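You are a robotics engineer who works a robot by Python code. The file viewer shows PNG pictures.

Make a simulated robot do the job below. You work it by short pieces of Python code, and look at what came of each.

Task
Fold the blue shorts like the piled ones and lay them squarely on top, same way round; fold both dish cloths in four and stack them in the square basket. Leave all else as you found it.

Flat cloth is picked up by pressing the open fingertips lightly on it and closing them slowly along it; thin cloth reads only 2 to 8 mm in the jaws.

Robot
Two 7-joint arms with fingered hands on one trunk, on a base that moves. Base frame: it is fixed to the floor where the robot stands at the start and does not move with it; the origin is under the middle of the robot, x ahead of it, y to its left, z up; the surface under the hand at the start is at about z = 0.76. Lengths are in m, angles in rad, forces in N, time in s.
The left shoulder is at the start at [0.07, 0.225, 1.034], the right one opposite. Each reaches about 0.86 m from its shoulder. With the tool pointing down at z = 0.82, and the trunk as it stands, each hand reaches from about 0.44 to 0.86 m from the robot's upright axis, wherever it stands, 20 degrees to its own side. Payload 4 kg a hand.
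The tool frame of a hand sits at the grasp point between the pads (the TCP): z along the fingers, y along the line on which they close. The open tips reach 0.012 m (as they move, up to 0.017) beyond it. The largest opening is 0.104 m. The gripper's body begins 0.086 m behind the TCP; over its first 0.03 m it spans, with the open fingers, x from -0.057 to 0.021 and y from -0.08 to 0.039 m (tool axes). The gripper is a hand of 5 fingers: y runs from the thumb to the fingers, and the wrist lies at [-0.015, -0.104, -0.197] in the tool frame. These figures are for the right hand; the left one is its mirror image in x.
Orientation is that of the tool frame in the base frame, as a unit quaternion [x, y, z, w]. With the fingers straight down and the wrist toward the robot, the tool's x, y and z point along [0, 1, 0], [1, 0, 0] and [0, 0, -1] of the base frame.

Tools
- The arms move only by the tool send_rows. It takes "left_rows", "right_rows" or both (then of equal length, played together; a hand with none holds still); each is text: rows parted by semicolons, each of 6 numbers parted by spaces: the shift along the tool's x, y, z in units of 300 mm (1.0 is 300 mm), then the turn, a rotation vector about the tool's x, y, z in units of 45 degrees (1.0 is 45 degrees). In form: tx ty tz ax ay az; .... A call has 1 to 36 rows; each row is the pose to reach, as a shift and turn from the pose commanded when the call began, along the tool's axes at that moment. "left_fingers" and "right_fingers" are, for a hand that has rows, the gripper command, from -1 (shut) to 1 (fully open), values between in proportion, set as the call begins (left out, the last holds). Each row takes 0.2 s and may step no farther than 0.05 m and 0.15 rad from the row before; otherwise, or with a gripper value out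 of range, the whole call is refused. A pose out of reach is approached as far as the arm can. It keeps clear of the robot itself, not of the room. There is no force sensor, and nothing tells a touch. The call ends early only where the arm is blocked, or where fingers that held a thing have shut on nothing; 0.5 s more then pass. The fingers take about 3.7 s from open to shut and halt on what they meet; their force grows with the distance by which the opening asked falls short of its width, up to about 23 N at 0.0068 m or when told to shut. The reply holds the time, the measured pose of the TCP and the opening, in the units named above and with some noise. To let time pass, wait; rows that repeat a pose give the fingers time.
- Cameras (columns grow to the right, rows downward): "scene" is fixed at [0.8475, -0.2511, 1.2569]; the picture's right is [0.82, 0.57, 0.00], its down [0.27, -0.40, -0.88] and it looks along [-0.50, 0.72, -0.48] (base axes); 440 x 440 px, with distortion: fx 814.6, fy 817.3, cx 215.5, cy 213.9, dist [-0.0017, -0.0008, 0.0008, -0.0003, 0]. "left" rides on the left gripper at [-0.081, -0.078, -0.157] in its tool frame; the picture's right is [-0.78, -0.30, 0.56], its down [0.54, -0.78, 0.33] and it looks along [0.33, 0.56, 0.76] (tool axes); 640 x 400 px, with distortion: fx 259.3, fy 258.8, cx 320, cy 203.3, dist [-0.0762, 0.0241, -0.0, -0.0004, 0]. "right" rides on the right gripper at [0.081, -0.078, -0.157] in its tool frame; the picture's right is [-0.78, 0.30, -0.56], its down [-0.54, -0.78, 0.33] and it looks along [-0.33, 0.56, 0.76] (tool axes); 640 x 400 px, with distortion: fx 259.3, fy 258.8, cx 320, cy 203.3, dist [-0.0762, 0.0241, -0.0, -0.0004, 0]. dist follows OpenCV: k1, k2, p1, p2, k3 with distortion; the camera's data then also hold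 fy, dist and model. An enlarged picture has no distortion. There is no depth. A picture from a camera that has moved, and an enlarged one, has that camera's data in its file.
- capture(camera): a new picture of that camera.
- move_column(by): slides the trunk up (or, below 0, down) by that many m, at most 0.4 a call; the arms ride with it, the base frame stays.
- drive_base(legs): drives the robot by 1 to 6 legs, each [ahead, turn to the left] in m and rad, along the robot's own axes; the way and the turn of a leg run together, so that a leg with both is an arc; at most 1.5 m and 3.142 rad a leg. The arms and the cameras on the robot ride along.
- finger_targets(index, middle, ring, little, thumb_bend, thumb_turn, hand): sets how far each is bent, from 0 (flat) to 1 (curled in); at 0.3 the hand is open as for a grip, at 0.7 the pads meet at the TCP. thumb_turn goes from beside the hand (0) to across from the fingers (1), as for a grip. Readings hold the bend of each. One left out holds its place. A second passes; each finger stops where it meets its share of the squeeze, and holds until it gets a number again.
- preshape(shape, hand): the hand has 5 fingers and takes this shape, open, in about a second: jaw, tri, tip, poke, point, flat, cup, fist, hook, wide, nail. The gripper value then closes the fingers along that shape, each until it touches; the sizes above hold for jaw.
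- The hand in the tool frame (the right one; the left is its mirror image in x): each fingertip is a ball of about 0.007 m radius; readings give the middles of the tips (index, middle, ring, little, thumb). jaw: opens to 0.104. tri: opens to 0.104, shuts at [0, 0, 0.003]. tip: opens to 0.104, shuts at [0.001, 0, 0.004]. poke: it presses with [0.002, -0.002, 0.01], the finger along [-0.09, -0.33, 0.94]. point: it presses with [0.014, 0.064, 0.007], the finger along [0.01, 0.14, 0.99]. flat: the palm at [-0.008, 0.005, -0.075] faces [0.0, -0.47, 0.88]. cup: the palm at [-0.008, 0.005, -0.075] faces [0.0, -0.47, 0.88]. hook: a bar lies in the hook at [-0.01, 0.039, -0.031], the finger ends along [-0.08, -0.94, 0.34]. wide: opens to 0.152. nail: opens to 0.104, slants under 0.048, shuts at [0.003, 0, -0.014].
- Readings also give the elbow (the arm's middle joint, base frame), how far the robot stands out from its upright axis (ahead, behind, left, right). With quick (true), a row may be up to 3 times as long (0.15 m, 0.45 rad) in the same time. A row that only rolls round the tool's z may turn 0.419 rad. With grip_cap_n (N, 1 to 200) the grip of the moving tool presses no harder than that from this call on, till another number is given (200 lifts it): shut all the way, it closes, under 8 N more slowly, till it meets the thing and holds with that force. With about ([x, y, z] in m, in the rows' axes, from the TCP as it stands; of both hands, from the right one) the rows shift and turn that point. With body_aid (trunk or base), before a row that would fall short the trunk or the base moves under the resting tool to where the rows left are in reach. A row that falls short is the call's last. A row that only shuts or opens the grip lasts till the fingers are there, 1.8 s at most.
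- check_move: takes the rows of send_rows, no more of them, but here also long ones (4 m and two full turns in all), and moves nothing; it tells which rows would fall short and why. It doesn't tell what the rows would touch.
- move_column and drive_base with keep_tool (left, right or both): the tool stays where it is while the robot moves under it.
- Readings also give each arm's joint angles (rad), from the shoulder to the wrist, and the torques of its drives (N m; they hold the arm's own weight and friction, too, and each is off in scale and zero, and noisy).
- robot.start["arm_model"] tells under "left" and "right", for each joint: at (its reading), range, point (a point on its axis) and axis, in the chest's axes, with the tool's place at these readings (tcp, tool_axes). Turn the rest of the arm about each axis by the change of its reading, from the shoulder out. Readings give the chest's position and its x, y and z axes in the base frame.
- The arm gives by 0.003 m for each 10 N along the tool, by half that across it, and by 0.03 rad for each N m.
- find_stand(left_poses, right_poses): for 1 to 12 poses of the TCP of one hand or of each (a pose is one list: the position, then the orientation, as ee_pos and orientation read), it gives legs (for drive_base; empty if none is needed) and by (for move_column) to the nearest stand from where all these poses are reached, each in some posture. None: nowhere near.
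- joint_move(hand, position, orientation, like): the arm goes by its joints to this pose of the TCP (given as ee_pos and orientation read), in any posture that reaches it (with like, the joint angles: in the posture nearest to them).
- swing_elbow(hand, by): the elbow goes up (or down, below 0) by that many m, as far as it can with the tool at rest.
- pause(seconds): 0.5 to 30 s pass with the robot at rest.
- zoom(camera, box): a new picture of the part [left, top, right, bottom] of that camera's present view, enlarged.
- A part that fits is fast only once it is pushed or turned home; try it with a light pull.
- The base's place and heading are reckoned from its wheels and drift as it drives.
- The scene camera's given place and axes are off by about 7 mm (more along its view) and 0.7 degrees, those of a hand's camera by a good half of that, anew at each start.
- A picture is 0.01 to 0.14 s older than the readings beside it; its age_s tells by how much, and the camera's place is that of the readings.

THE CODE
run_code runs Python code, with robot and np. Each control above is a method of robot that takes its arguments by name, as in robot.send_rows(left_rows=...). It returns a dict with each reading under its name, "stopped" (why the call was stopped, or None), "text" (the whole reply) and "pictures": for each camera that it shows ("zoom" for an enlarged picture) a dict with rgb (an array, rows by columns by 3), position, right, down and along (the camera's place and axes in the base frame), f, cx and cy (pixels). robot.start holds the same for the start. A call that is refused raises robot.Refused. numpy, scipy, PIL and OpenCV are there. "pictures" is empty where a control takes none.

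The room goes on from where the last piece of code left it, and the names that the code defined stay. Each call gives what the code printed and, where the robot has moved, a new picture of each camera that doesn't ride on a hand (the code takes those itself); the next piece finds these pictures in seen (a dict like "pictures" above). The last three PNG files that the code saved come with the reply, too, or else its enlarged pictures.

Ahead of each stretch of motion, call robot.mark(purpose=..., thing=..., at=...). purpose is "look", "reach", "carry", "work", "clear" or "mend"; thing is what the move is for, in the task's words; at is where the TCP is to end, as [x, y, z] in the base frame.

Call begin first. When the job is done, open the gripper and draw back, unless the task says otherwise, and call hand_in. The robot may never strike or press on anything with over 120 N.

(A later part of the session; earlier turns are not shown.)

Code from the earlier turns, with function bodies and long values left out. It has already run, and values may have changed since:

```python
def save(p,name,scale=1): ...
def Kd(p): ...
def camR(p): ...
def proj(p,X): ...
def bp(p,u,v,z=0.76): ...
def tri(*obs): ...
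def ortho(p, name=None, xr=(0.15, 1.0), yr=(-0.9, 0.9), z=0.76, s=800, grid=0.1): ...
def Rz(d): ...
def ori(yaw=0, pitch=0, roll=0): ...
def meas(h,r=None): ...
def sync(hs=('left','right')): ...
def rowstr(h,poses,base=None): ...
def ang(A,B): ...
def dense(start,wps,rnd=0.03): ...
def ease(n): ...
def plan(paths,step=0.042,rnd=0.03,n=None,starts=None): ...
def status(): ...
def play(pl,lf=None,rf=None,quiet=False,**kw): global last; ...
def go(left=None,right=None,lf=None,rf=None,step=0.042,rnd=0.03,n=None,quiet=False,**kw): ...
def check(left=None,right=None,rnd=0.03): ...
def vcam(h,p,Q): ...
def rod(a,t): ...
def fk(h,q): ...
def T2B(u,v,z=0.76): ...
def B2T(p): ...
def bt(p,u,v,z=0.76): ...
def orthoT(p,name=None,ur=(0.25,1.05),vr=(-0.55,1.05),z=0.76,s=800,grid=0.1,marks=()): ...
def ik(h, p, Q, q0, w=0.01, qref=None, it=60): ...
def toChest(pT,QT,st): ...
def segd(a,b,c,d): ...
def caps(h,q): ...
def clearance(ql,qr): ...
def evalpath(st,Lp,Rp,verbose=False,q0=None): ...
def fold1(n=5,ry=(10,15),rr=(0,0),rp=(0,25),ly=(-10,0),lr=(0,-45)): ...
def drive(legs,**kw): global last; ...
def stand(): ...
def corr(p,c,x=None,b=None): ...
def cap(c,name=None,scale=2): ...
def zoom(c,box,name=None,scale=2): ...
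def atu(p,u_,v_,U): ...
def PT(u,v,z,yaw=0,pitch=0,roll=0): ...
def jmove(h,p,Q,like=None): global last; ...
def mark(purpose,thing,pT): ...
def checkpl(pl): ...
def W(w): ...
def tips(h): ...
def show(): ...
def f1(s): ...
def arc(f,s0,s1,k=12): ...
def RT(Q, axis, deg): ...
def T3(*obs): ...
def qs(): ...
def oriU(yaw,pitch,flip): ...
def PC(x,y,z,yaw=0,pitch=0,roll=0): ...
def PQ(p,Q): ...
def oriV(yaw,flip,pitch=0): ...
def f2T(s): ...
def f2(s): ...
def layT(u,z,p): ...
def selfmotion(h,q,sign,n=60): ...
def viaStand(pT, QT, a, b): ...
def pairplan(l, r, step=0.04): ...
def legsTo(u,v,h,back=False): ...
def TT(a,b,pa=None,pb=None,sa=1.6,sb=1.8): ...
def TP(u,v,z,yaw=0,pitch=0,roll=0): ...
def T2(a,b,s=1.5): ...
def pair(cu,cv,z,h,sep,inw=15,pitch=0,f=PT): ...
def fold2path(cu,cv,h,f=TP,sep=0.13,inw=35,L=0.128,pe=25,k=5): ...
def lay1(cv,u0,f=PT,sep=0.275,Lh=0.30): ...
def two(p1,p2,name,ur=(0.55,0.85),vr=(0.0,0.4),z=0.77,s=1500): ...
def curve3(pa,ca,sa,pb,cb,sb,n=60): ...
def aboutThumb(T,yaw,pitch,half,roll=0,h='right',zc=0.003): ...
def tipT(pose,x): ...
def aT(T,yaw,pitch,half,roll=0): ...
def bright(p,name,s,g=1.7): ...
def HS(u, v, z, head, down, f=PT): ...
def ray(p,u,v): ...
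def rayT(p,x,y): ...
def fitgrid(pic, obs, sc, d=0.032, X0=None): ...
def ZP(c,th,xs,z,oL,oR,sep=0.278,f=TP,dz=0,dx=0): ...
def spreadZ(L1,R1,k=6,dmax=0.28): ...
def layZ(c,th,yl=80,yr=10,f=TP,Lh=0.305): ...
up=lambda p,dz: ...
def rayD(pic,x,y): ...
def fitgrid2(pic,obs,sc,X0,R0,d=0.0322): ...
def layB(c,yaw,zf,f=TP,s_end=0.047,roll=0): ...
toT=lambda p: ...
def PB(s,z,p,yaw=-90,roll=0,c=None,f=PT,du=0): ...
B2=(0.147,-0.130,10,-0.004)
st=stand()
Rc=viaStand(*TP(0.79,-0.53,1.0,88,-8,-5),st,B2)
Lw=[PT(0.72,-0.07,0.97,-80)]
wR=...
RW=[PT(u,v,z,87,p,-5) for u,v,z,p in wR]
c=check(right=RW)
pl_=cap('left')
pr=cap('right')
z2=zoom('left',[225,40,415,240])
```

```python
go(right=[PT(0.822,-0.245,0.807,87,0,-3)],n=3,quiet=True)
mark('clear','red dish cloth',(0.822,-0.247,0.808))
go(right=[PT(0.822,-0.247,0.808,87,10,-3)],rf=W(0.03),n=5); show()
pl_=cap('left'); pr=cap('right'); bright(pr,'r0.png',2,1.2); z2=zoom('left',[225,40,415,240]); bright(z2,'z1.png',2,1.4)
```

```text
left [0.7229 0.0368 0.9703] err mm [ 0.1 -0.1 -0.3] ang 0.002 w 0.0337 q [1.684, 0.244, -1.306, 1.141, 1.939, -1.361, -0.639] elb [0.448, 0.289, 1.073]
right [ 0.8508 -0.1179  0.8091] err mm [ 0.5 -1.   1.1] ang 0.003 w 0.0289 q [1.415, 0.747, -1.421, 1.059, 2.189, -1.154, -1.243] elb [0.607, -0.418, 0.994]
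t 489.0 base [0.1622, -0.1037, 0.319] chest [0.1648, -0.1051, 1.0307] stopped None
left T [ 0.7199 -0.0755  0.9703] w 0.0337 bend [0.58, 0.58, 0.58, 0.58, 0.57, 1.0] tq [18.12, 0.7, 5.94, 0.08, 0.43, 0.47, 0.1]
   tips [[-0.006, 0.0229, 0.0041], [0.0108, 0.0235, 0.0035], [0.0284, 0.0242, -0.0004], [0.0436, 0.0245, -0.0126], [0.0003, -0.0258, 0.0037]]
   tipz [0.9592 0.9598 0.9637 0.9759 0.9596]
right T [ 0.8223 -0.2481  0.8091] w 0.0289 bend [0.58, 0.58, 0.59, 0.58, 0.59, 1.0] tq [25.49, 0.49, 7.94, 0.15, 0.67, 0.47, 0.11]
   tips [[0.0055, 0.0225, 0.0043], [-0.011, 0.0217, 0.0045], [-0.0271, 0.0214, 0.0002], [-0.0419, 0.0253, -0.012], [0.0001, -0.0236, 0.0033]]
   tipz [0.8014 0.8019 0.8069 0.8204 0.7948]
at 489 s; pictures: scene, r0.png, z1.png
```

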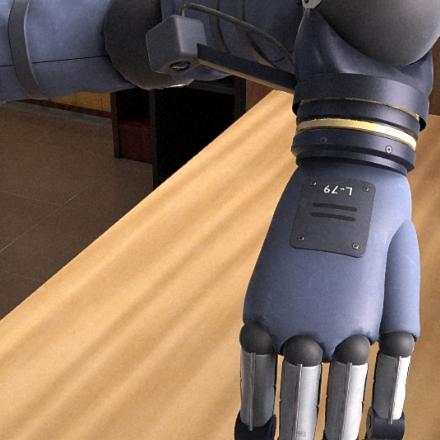

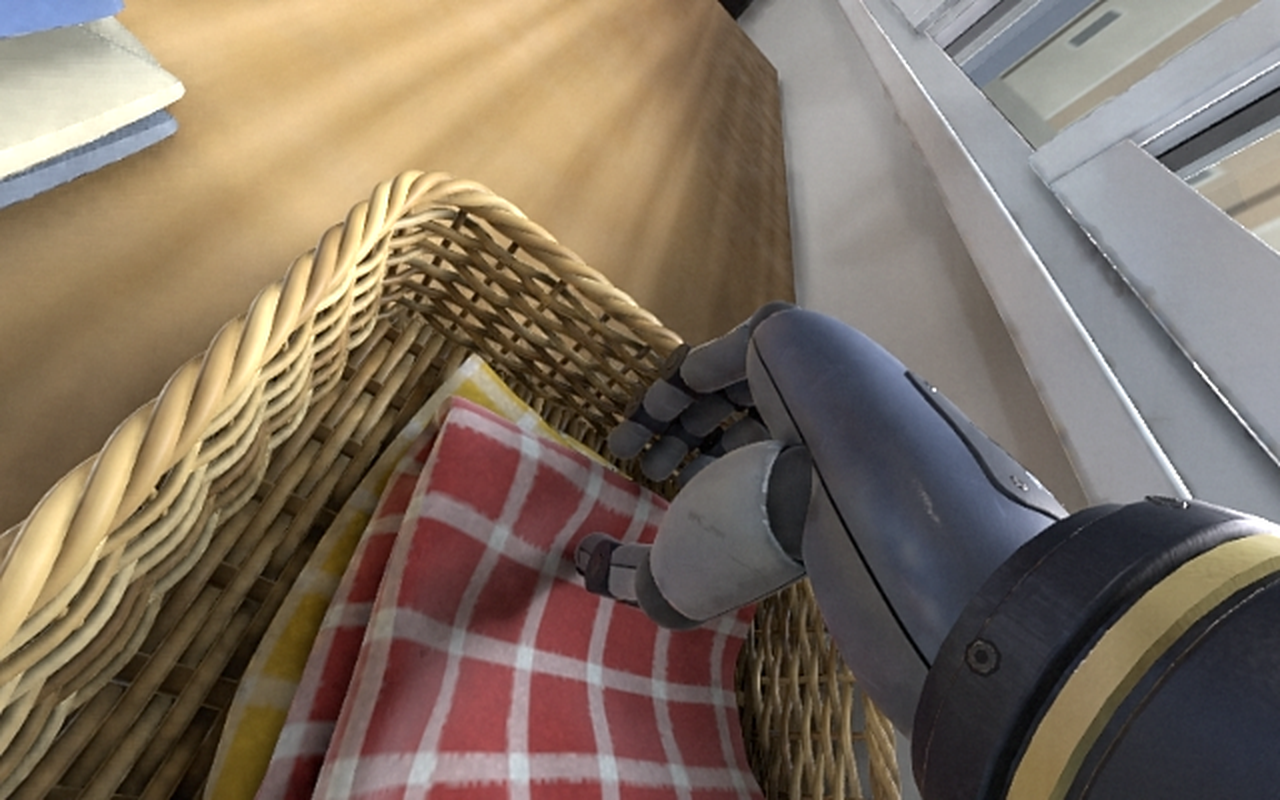

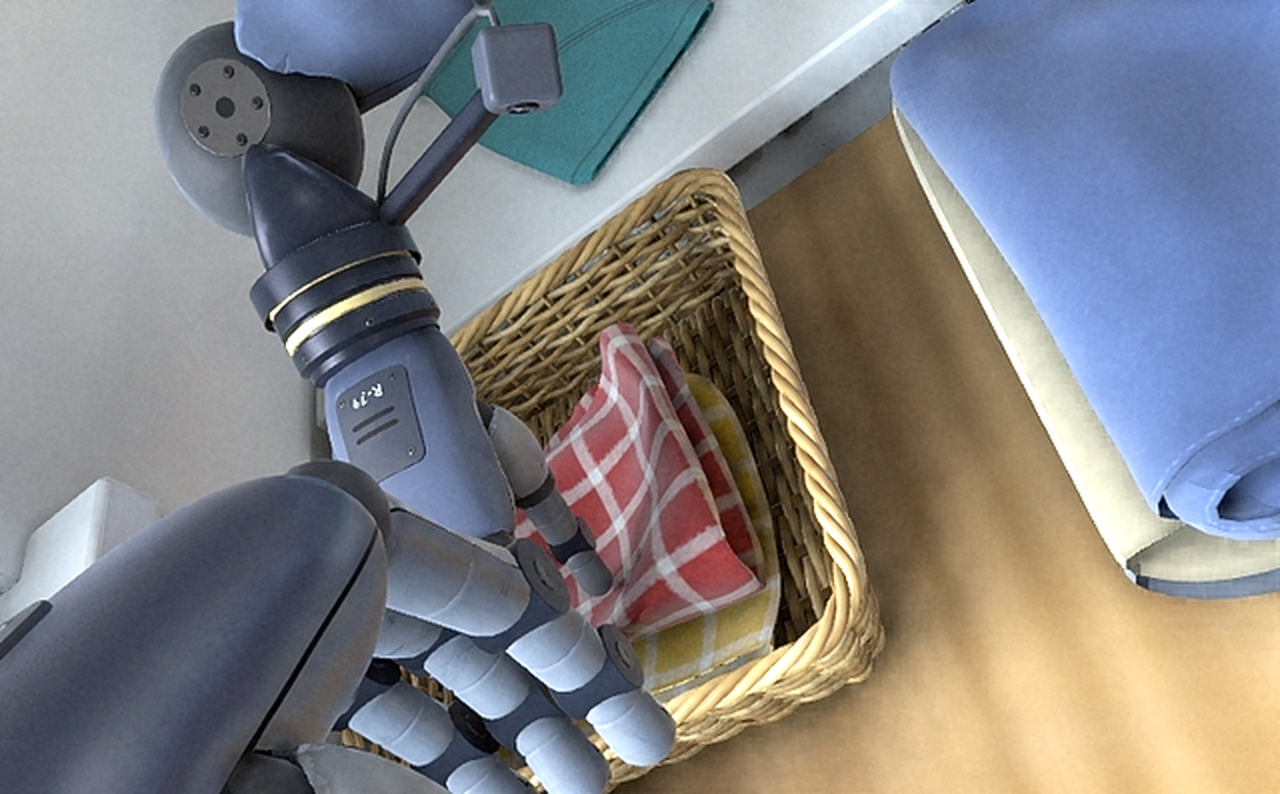

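```python
mark('clear','red dish cloth',(0.80,-0.39,0.94))
Rw=[PT(0.822,-0.25,0.86,87,5,-3),PT(0.81,-0.39,0.93,80,-10,-3)]
c=check(right=Rw)
if 'every row is in reach' in c['text']:
    go(right=Rw,step=0.035)
    pl_=cap('left'); pr=cap('right'); bright(pr,'r0.png',2,1.2); z2=zoom('left',[235,70,405,240]); bright(z2,'z1.png',2,1.4)
    orthoT(pr,'o.png',(0.68,0.98),(-0.47,-0.17),0.787,2400,0.05)
```

```text
every row is in reach
right fingertips at the last pose, as now bent (base frame): [[0.856, -0.24, 0.922], [0.873, -0.24, 0.923], [0.888, -0.24, 0.928], [0.903, -0.235, 0.941], [0.86, -0.284, 0.931]]
left [0.7228 0.0366 0.9704] err mm [ 0.  -0.3 -0.2] ang 0.002 w 0.0337 q [1.686, 0.244, -1.306, 1.141, 1.939, -1.361, -0.639] elb [0.448, 0.289, 1.073]
right [ 0.8608 -0.26    0.9302] err mm [ 0.2 -0.   0.2] ang 0.001 w 0.0289 q [1.777, 0.871, -1.557, 1.047, 1.983, -1.501, -1.038] elb [0.588, -0.455, 1.077]
t 491.6 base [0.1622, -0.1037, 0.319] chest [0.1648, -0.1053, 1.0302] stopped None
at 492 s; pictures: scene, r0.png, z1.png, o.png
```

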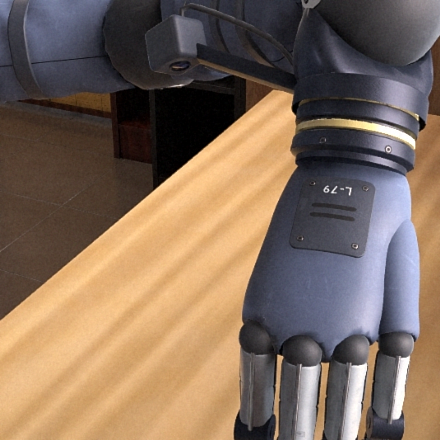

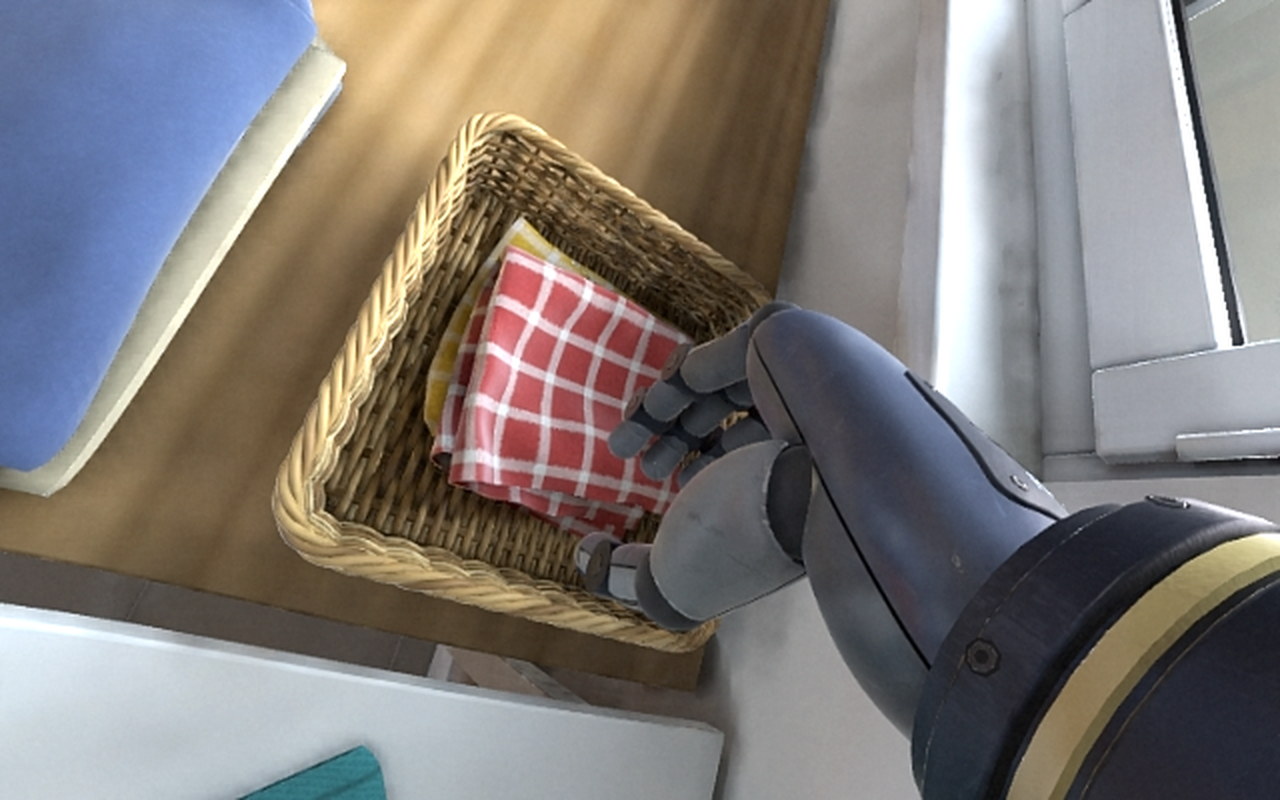

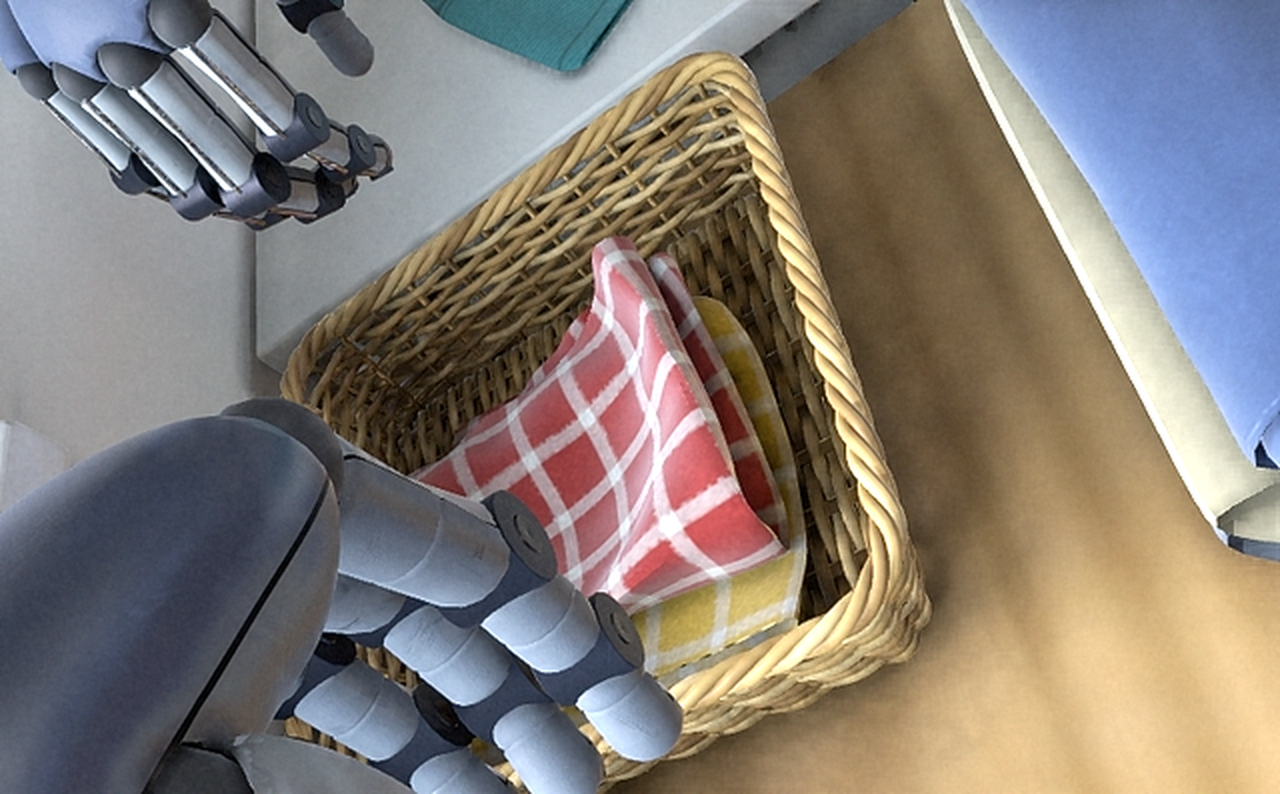

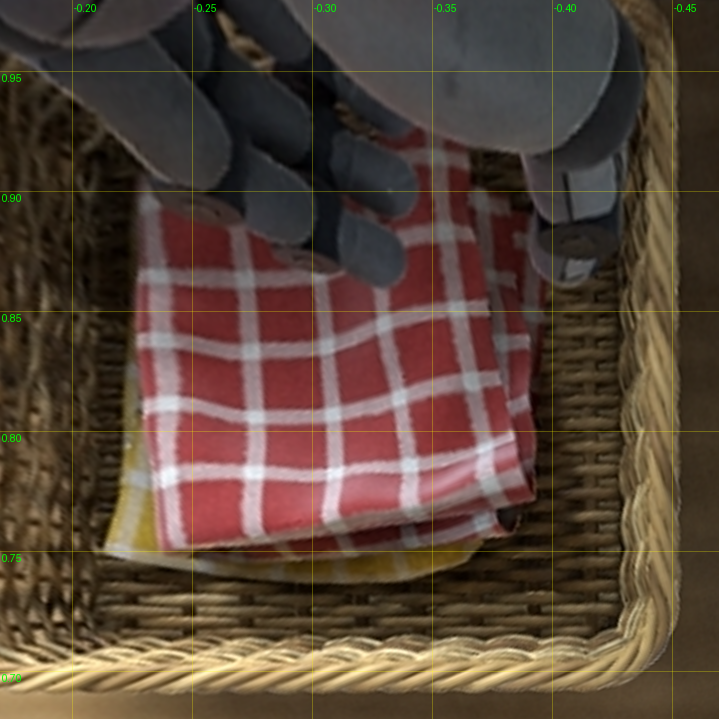

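```python
z1=zoom('right',[195,95,375,285]); bright(z1,'z0.png',2,1.4)
z2=zoom('left',[262,105,372,215]); bright(z2,'z1.png',2,1.4)
```

```text
at 492 s; pictures: z0.png, z1.png
```

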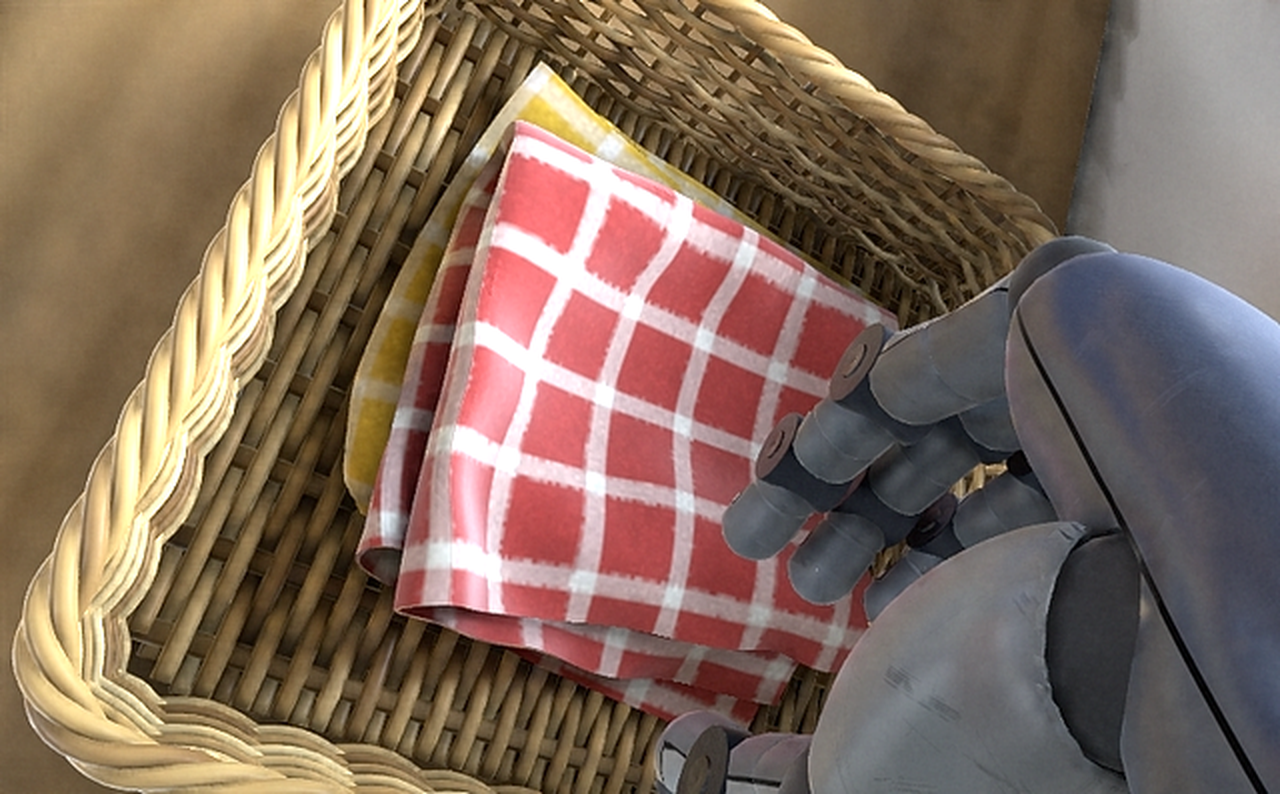

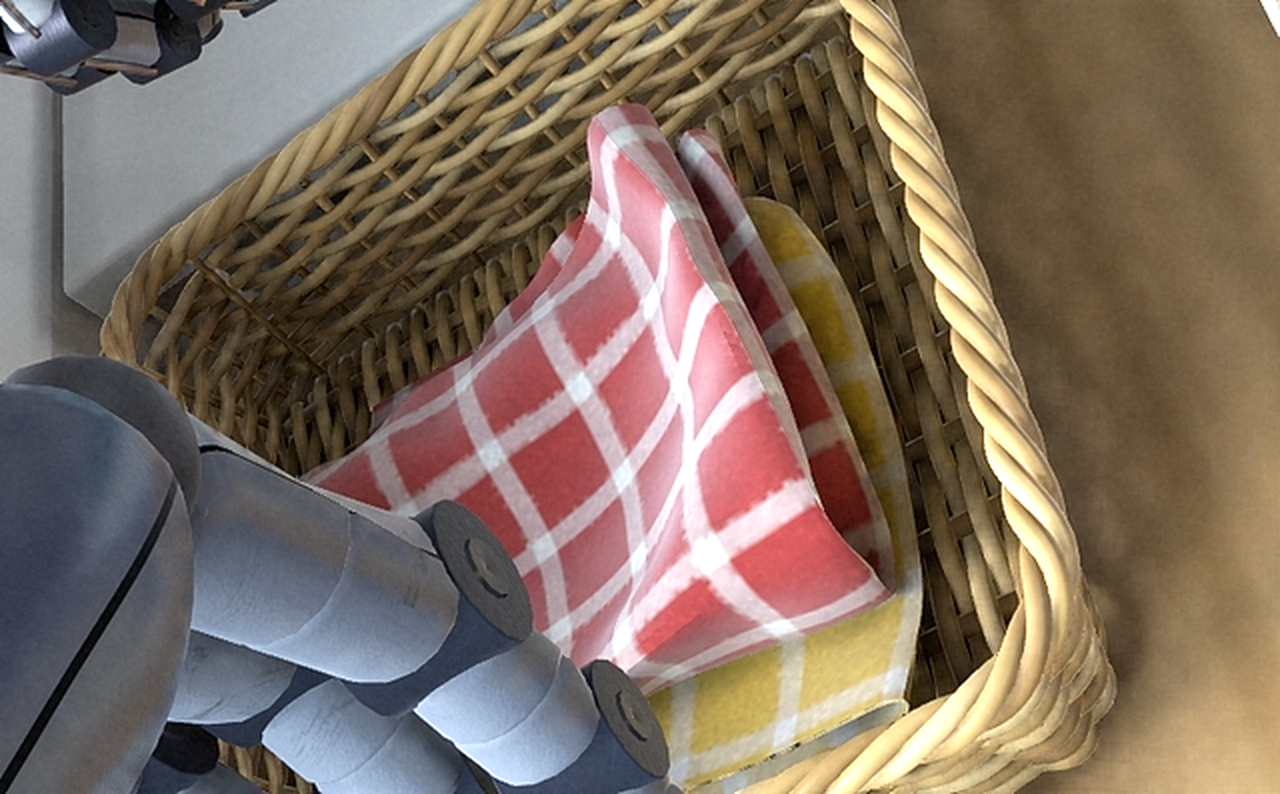

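```python
pts={'red crease near corner':((517,122),(893,597)),'yellow corner':((542,63),(905,703)),'top near-right corner':((397,607),(630,103)),'top first stripe':((437,550),(628,130)),'bottom near-right corner':((360,555),(698,132)),
'x11':((573,268),(708,552)),'x21':((530,372),(688,462)),'x31':((503,460),(680,385)),'x41':((492,565),(610,232)),'x22':((603,395),(627,475)),'x32':((593,483),(577,385)),'x42':((583,582),(542,320)),'x33':((685,503),(488,453)),'x43':((672,598),(465,378)),'edge2':((468,332),(762,380)),'edge3':((448,435),(715,292))}
for k,(a,b) in pts.items(): print(k,T3((z1,a[0]/2,a[1]/2),(z2,b[0]/2,b[1]/2)))
for k,a in {'top far corner':(835,672),'2nd far corner':(775,705),'3rd':(748,725)}.items(): print(k,bt(z1,a[0]/2,a[1]/2,0.78))
```

```text
red crease near corner (array([ 0.7515, -0.2355,  0.7829]), np.float64(0.0003))
yellow corner (array([ 0.7536, -0.2096,  0.7817]), np.float64(0.0025))
top near-right corner (array([ 0.7721, -0.3941,  0.8118]), np.float64(0.0039))
top first stripe (array([ 0.7732, -0.3784,  0.8178]), np.float64(0.0023))
bottom near-right corner (array([ 0.7603, -0.3834,  0.8003]), np.float64(0.0037))
x11 (array([ 0.7899, -0.271 ,  0.7836]), np.float64(0.0051))
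x21 (array([ 0.7926, -0.3064,  0.7754]), np.float64(0.0066))
x31 (array([ 0.7943, -0.3358,  0.7704]), np.float64(0.005))
x41 (array([ 0.7944, -0.373 ,  0.7964]), np.float64(0.0032))
x22 (array([ 0.8116, -0.3067,  0.7825]), np.float64(0.0026))
x32 (array([ 0.8169, -0.3369,  0.7894]), np.float64(0.0034))
x42 (array([ 0.825 , -0.3664,  0.788 ]), np.float64(0.0035))
x33 (array([ 0.848 , -0.3309,  0.7903]), np.float64(0.0033))
x43 (array([ 0.8535, -0.3614,  0.7893]), np.float64(0.0026))
edge2 (array([ 0.7653, -0.3087,  0.7869]), np.float64(0.0034))
edge3 (array([ 0.7712, -0.341 ,  0.7891]), np.float64(0.0036))
top far corner [ 0.9238 -0.3632  0.78  ]
2nd far corner [ 0.9034 -0.3812  0.78  ]
3rd [ 0.8952 -0.3905  0.78  ]
at 492 s; pictures: none, as the robot has not moved
```

```python
Rw=[PT(0.812,-0.362,0.862,8,-5,0)]
c=check(right=Rw+[PT(0.79,-0.364,0.815,8,-8),PT(0.765,-0.368,0.789,8,-8)])
if 'every row is in reach' in c['text']:
    mark('mend','red dish cloth',(0.765,-0.368,0.789))
    go(right=Rw,rf=W(0.012),step=0.04); show()
    pl_=cap('left'); pr=cap('right'); bright(pr,'r0.png',2,1.2); z2=zoom('left',[262,105,372,215]); bright(z2,'z1.png',2,1.4)
    orthoT(pr,'o.png',(0.68,0.98),(-0.47,-0.17),0.782,2400,0.05)
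```

```text
every row is in reach
right fingertips at the last pose, as now bent (base frame): [[0.832, -0.234, 0.782], [0.836, -0.25, 0.782], [0.842, -0.265, 0.786], [0.851, -0.278, 0.799], [0.791, -0.253, 0.79]]
left [0.7229 0.0366 0.9704] err mm [ 0.1 -0.3 -0.2] ang 0.002 w 0.0337 q [1.686, 0.244, -1.306, 1.141, 1.939, -1.363, -0.639] elb [0.448, 0.289, 1.073]
right [ 0.8586 -0.2324  0.862 ] err mm [ 0.4 -0.4  0. ] ang 0.004 w 0.0117 q [1.808, 1.012, -1.791, 1.576, 1.363, -1.089, 0.658] elb [0.563, -0.495, 1.071]
t 494.5 base [0.1622, -0.1037, 0.319] chest [0.1649, -0.1052, 1.0302] stopped None
left T [ 0.7199 -0.0757  0.9704] w 0.0337 bend [0.58, 0.58, 0.58, 0.58, 0.57, 1.0] tq [18.07, 0.65, 6.21, 0.28, 0.43, 0.5, 0.05]
   tips [[-0.006, 0.0229, 0.0041], [0.0108, 0.0235, 0.0035], [0.0284, 0.0242, -0.0004], [0.0436, 0.0245, -0.0126], [0.0003, -0.0258, 0.0037]]
   tipz [0.9593 0.9599 0.9638 0.976  0.9597]
right T [ 0.8123 -0.3624  0.862 ] w 0.0117 bend [0.66, 0.65, 0.65, 0.66, 0.66, 1.0] tq [20.05, -2.18, 8.63, -1.29, -0.46, 0.69, 0.05]
   tips [[0.0056, 0.0116, 0.0034], [-0.0112, 0.0133, 0.0035], [-0.0266, 0.0144, 0.0006], [-0.0435, 0.0155, -0.0127], [0.0001, -0.0146, 0.0041]]
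   tipz [0.8506 0.8504 0.8532 0.8664 0.8521]
at 494 s; pictures: scene, r0.png, z1.png, o.png
```

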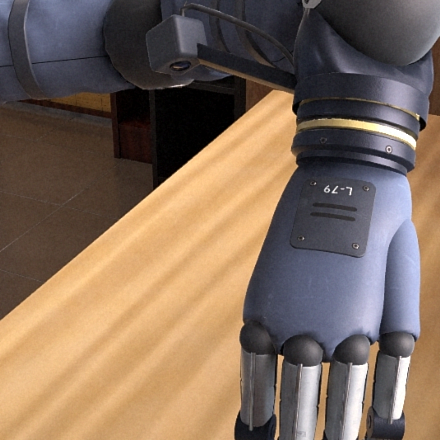

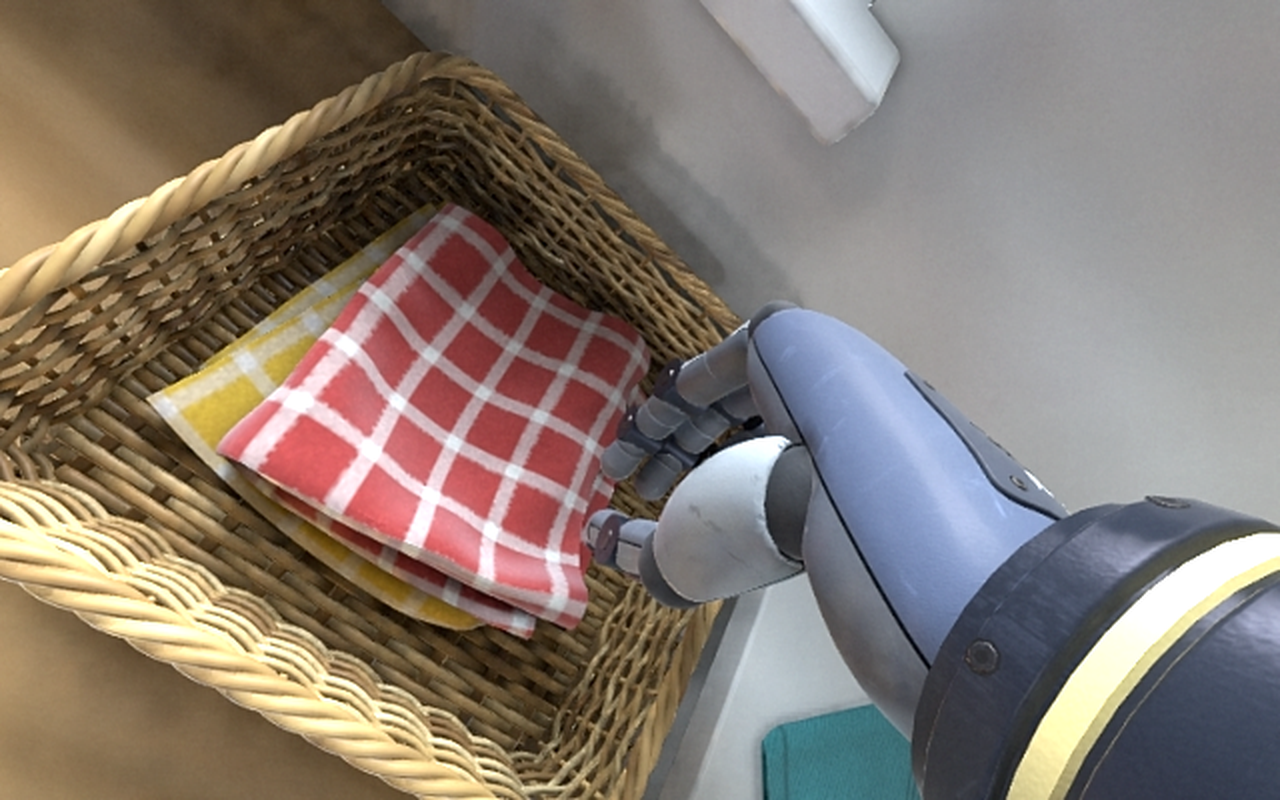

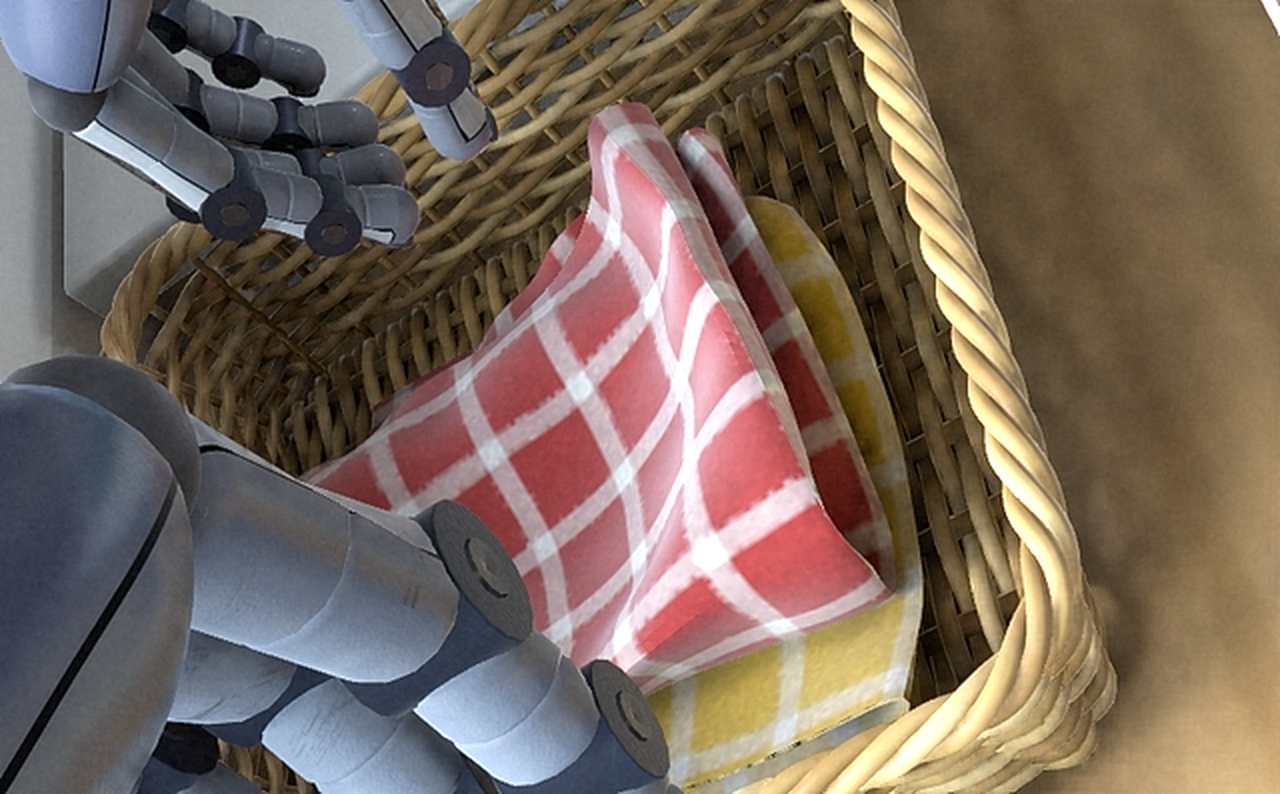

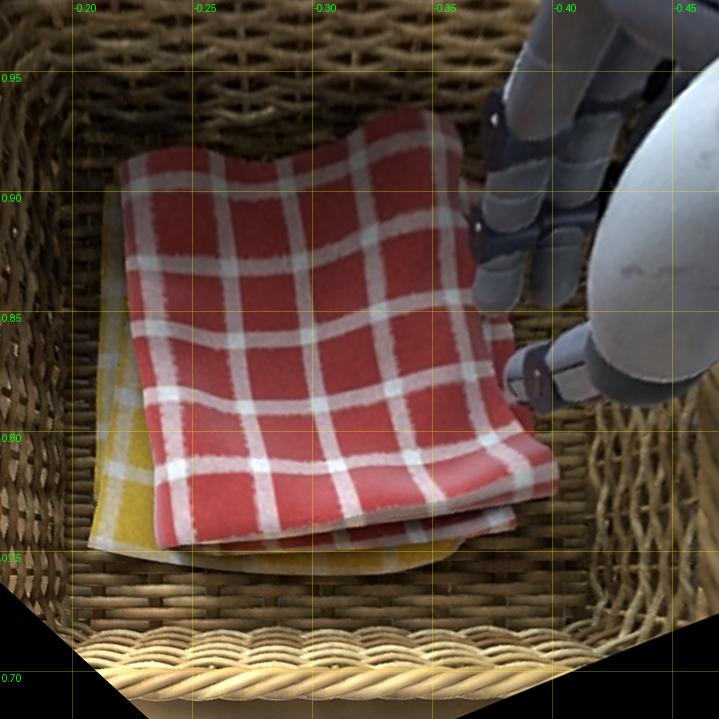

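```python
pts={'crease near corner':((517,122),(217,449)),'yellow corner':((542,63),(147,399)),'top near-right corner':((397,607),(572,628)),'crease stripe':((437,550),(562,597)),'bottom near-right':((360,555),(530,636)),
'x11':((573,268),(370,450)),'x21':((530,372),(430,497)),'x31':((503,460),(490,530)),'x41':((492,565),(550,553)),'x22':((603,395),(453,441)),'x32':((593,483),(513,470)),'x42':((583,582),(568,495)),'x33':((685,503),(540,417)),'x43':((672,598),(592,447)),'x44':((760,618),(617,395)),'edge3':((448,435),(485,572))}
for k,(a,b) in pts.items(): print(k,T3((z1,a[0]/2,a[1]/2),(pr,b[0]/2,b[1]/2)))
```

```text
crease near corner (array([ 0.7512, -0.2376,  0.786 ]), np.float64(0.0004))
yellow corner (array([ 0.7525, -0.204 ,  0.7722]), np.float64(0.0003))
top near-right corner (array([ 0.7711, -0.3937,  0.7999]), np.float64(0.0006))
crease stripe (array([ 0.7752, -0.3776,  0.8106]), np.float64(0.0027))
bottom near-right (array([ 0.7594, -0.3827,  0.7887]), np.float64(0.0011))
x11 (array([ 0.7823, -0.2793,  0.797 ]), np.float64(0.0005))
x21 (array([ 0.7849, -0.3109,  0.782 ]), np.float64(0.0003))
x31 (array([ 0.7873, -0.341 ,  0.7846]), np.float64(0.0013))
x41 (array([ 0.7956, -0.3716,  0.784 ]), np.float64(0.0011))
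x22 (array([ 0.8134, -0.3034,  0.7722]), np.float64(0.0013))
x32 (array([ 0.8185, -0.3344,  0.7781]), np.float64(0.0014))
x42 (array([ 0.8263, -0.3652,  0.7777]), np.float64(0.0013))
x33 (array([ 0.8493, -0.3289,  0.781 ]), np.float64(0.0007))
x43 (array([ 0.8545, -0.3605,  0.7824]), np.float64(0.0008))
x44 (array([ 0.8883, -0.3557,  0.7835]), np.float64(0.0014))
edge3 (array([ 0.7674, -0.3457,  0.8029]), np.float64(0.0022))
at 494 s; pictures: none, as the robot has not moved
```

```python
Rw=[PT(0.813,-0.362,0.815,8,6),PT(0.811,-0.362,0.802,8,6),PT(0.787,-0.365,0.791,8,6)]
go(right=Rw[:2],step=0.022,rnd=0.004,quiet=True); go(right=Rw[2:],step=0.008); show()
pl_=cap('left'); pr=cap('right'); bright(pr,'r0.png',2,1.2); z2=zoom('left',[262,105,372,215]); bright(z2,'z1.png',2,1.4)
orthoT(pr,'o.png',(0.68,0.98),(-0.47,-0.17),0.782,2400,0.05)
```

```text
left [0.7227 0.0366 0.9705] err mm [-0.1 -0.3 -0.1] ang 0.002 w 0.0337 q [1.686, 0.244, -1.306, 1.141, 1.939, -1.361, -0.639] elb [0.448, 0.289, 1.073]
right [ 0.8341 -0.2388  0.7922] err mm [0.1 0.  1.2] ang 0.004 w 0.0107 q [1.637, 1.164, -1.819, 1.836, 0.93, -0.86, 0.977] elb [0.534, -0.532, 1.035]
t 497.4 base [0.1622, -0.1037, 0.319] chest [0.1646, -0.1053, 1.0302] stopped None
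left T [ 0.7197 -0.0756  0.9705] w 0.0337 bend [0.58, 0.58, 0.58, 0.58, 0.57, 1.0] tq [18.22, 0.59, 6.16, -0.02, 0.38, 0.48, 0.1]
   tips [[-0.006, 0.0229, 0.0041], [0.0108, 0.0235, 0.0035], [0.0284, 0.0242, -0.0004], [0.0436, 0.0245, -0.0126], [0.0003, -0.0258, 0.0037]]
   tipz [0.9594 0.96   0.9639 0.9761 0.9598]
right T [ 0.7871 -0.365   0.7922] w 0.0107 bend [0.65, 0.65, 0.65, 0.66, 0.66, 1.0] tq [16.77, -1.89, 7.39, -0.73, -0.28, 0.45, -0.03]
   tips [[0.006, 0.0124, 0.005], [-0.0112, 0.0133, 0.0035], [-0.0266, 0.0144, 0.0006], [-0.0435, 0.0155, -0.0127], [0.0001, -0.0146, 0.0041]]
   tipz [0.7816 0.7831 0.7861 0.7995 0.7796]
at 498 s; pictures: scene, r0.png, z1.png, o.png
```

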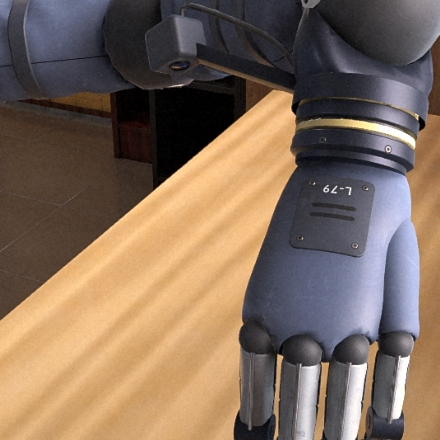

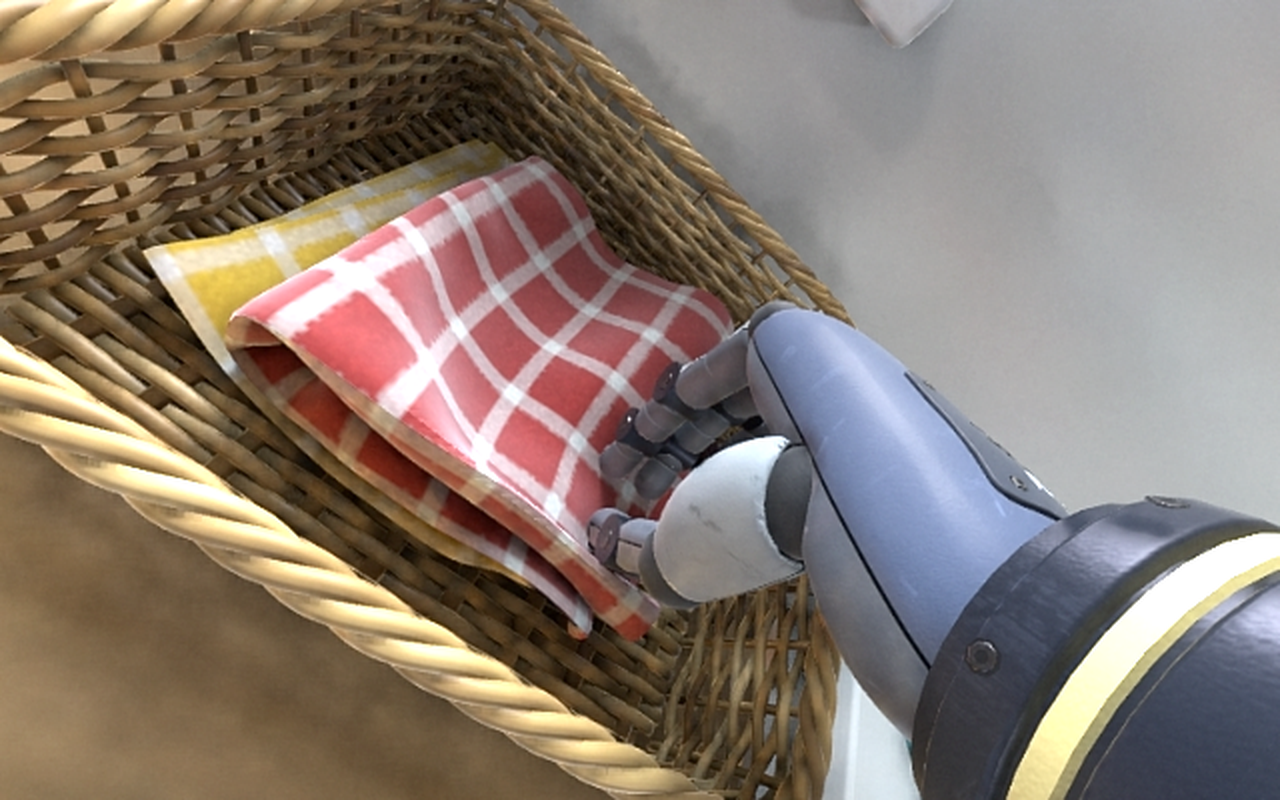

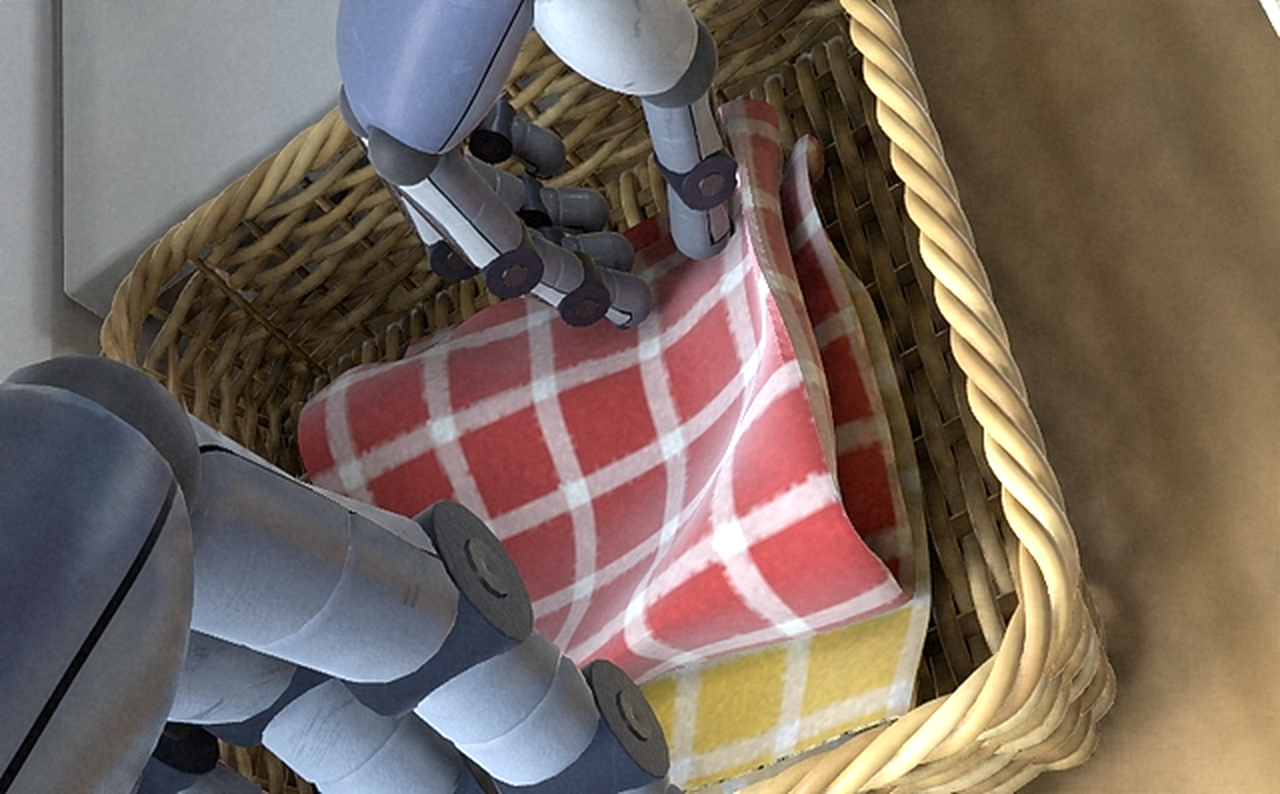

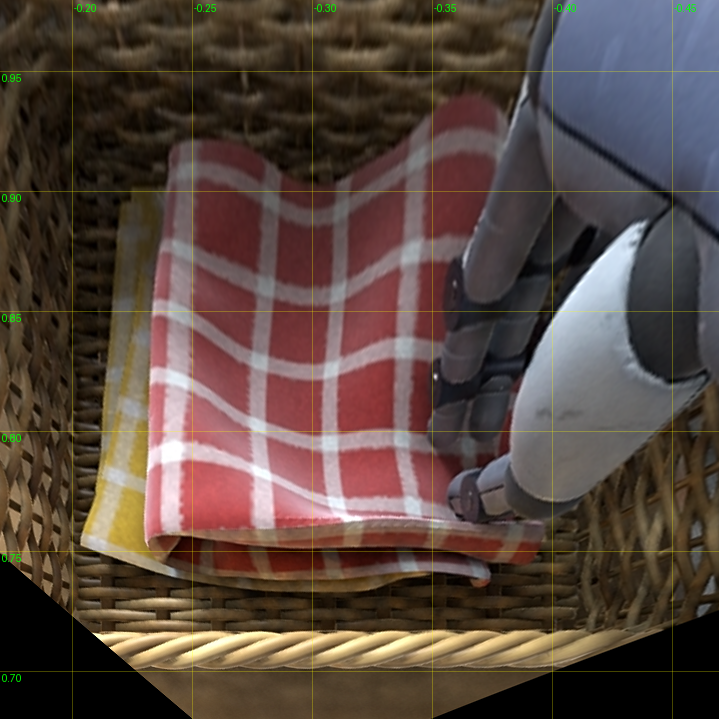

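```python
for k,(a,b) in {'end stripe':((640,603),(757,126)),'edge3':((478,478),(765,293)),'edge2':((385,403),(798,372)),'x11':((425,362),(727,540))}.items(): print(k,T3((pr,a[0]/2,a[1]/2),(z2,b[0]/2,b[1]/2)))
print(tips('right'))
```

```text
end stripe (array([ 0.7511, -0.3809,  0.7942]), np.float64(0.0012))
edge3 (array([ 0.7511, -0.3136,  0.8065]), np.float64(0.0031))
edge2 (array([ 0.7474, -0.2826,  0.8123]), np.float64(0.0015))
x11 (array([ 0.7909, -0.2773,  0.7741]), np.float64(0.003))
[[ 0.799  -0.3573  0.7886]
 [ 0.8021 -0.3742  0.7901]
 [ 0.805  -0.3894  0.7931]
 [ 0.8069 -0.4062  0.8065]
 [ 0.7732 -0.3668  0.7866]]
at 498 s; pictures: none, as the robot has not moved
```

```python
P=lambda u,v,z:PT(u,v,z,5,-3)
mark('mend','red dish cloth',(0.77,-0.285,0.787))
go(right=[P(0.788,-0.362,0.812),P(0.778,-0.36,0.822),P(0.771,-0.358,0.81),P(0.770,-0.358,0.7865)],step=0.014,rnd=0.006,quiet=True); show()
pr=cap('right'); bright(pr,'r0.png',2,1.2)
go(right=[P(0.772,-0.355,0.81),P(0.776,-0.32,0.832),P(0.773,-0.287,0.82),P(0.771,-0.285,0.7865)],step=0.02,rnd=0.008,quiet=True); print(tips('right'))
z2=zoom('left',[262,105,372,215]); bright(z2,'z1.png',2,1.4)
pr2=cap('right'); bright(pr2,'r1.png',2,1.2)
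```

```text
left T [ 0.7197 -0.0756  0.9705] w 0.0337 bend [0.58, 0.58, 0.58, 0.58, 0.57, 1.0] tq [18.21, 1.17, 6.37, -0.13, 0.44, 0.43, 0.02]
   tips [[-0.006, 0.0229, 0.0041], [0.0108, 0.0235, 0.0035], [0.0284, 0.0242, -0.0004], [0.0436, 0.0245, -0.0126], [0.0003, -0.0258, 0.0037]]
   tipz [0.9594 0.96   0.9639 0.9761 0.9598]
right T [ 0.7699 -0.3578  0.7881] w 0.0117 bend [0.66, 0.65, 0.65, 0.66, 0.65, 1.0] tq [16.08, -1.96, 7.6, -2.01, -0.4, 0.47, -0.08]
   tips [[0.0064, 0.0123, 0.0038], [-0.0112, 0.0133, 0.0035], [-0.0266, 0.0144, 0.0006], [-0.0435, 0.0155, -0.0127], [-0.0001, -0.0134, 0.003]]
   tipz [0.7767 0.7769 0.7797 0.7929 0.7788]
[[ 0.7829 -0.278   0.7828]
 [ 0.7852 -0.2951  0.7838]
 [ 0.7878 -0.3104  0.7866]
 [ 0.791  -0.3271  0.7998]
 [ 0.7578 -0.286   0.7857]]
at 503 s; pictures: scene, r0.png, z1.png, r1.png
```

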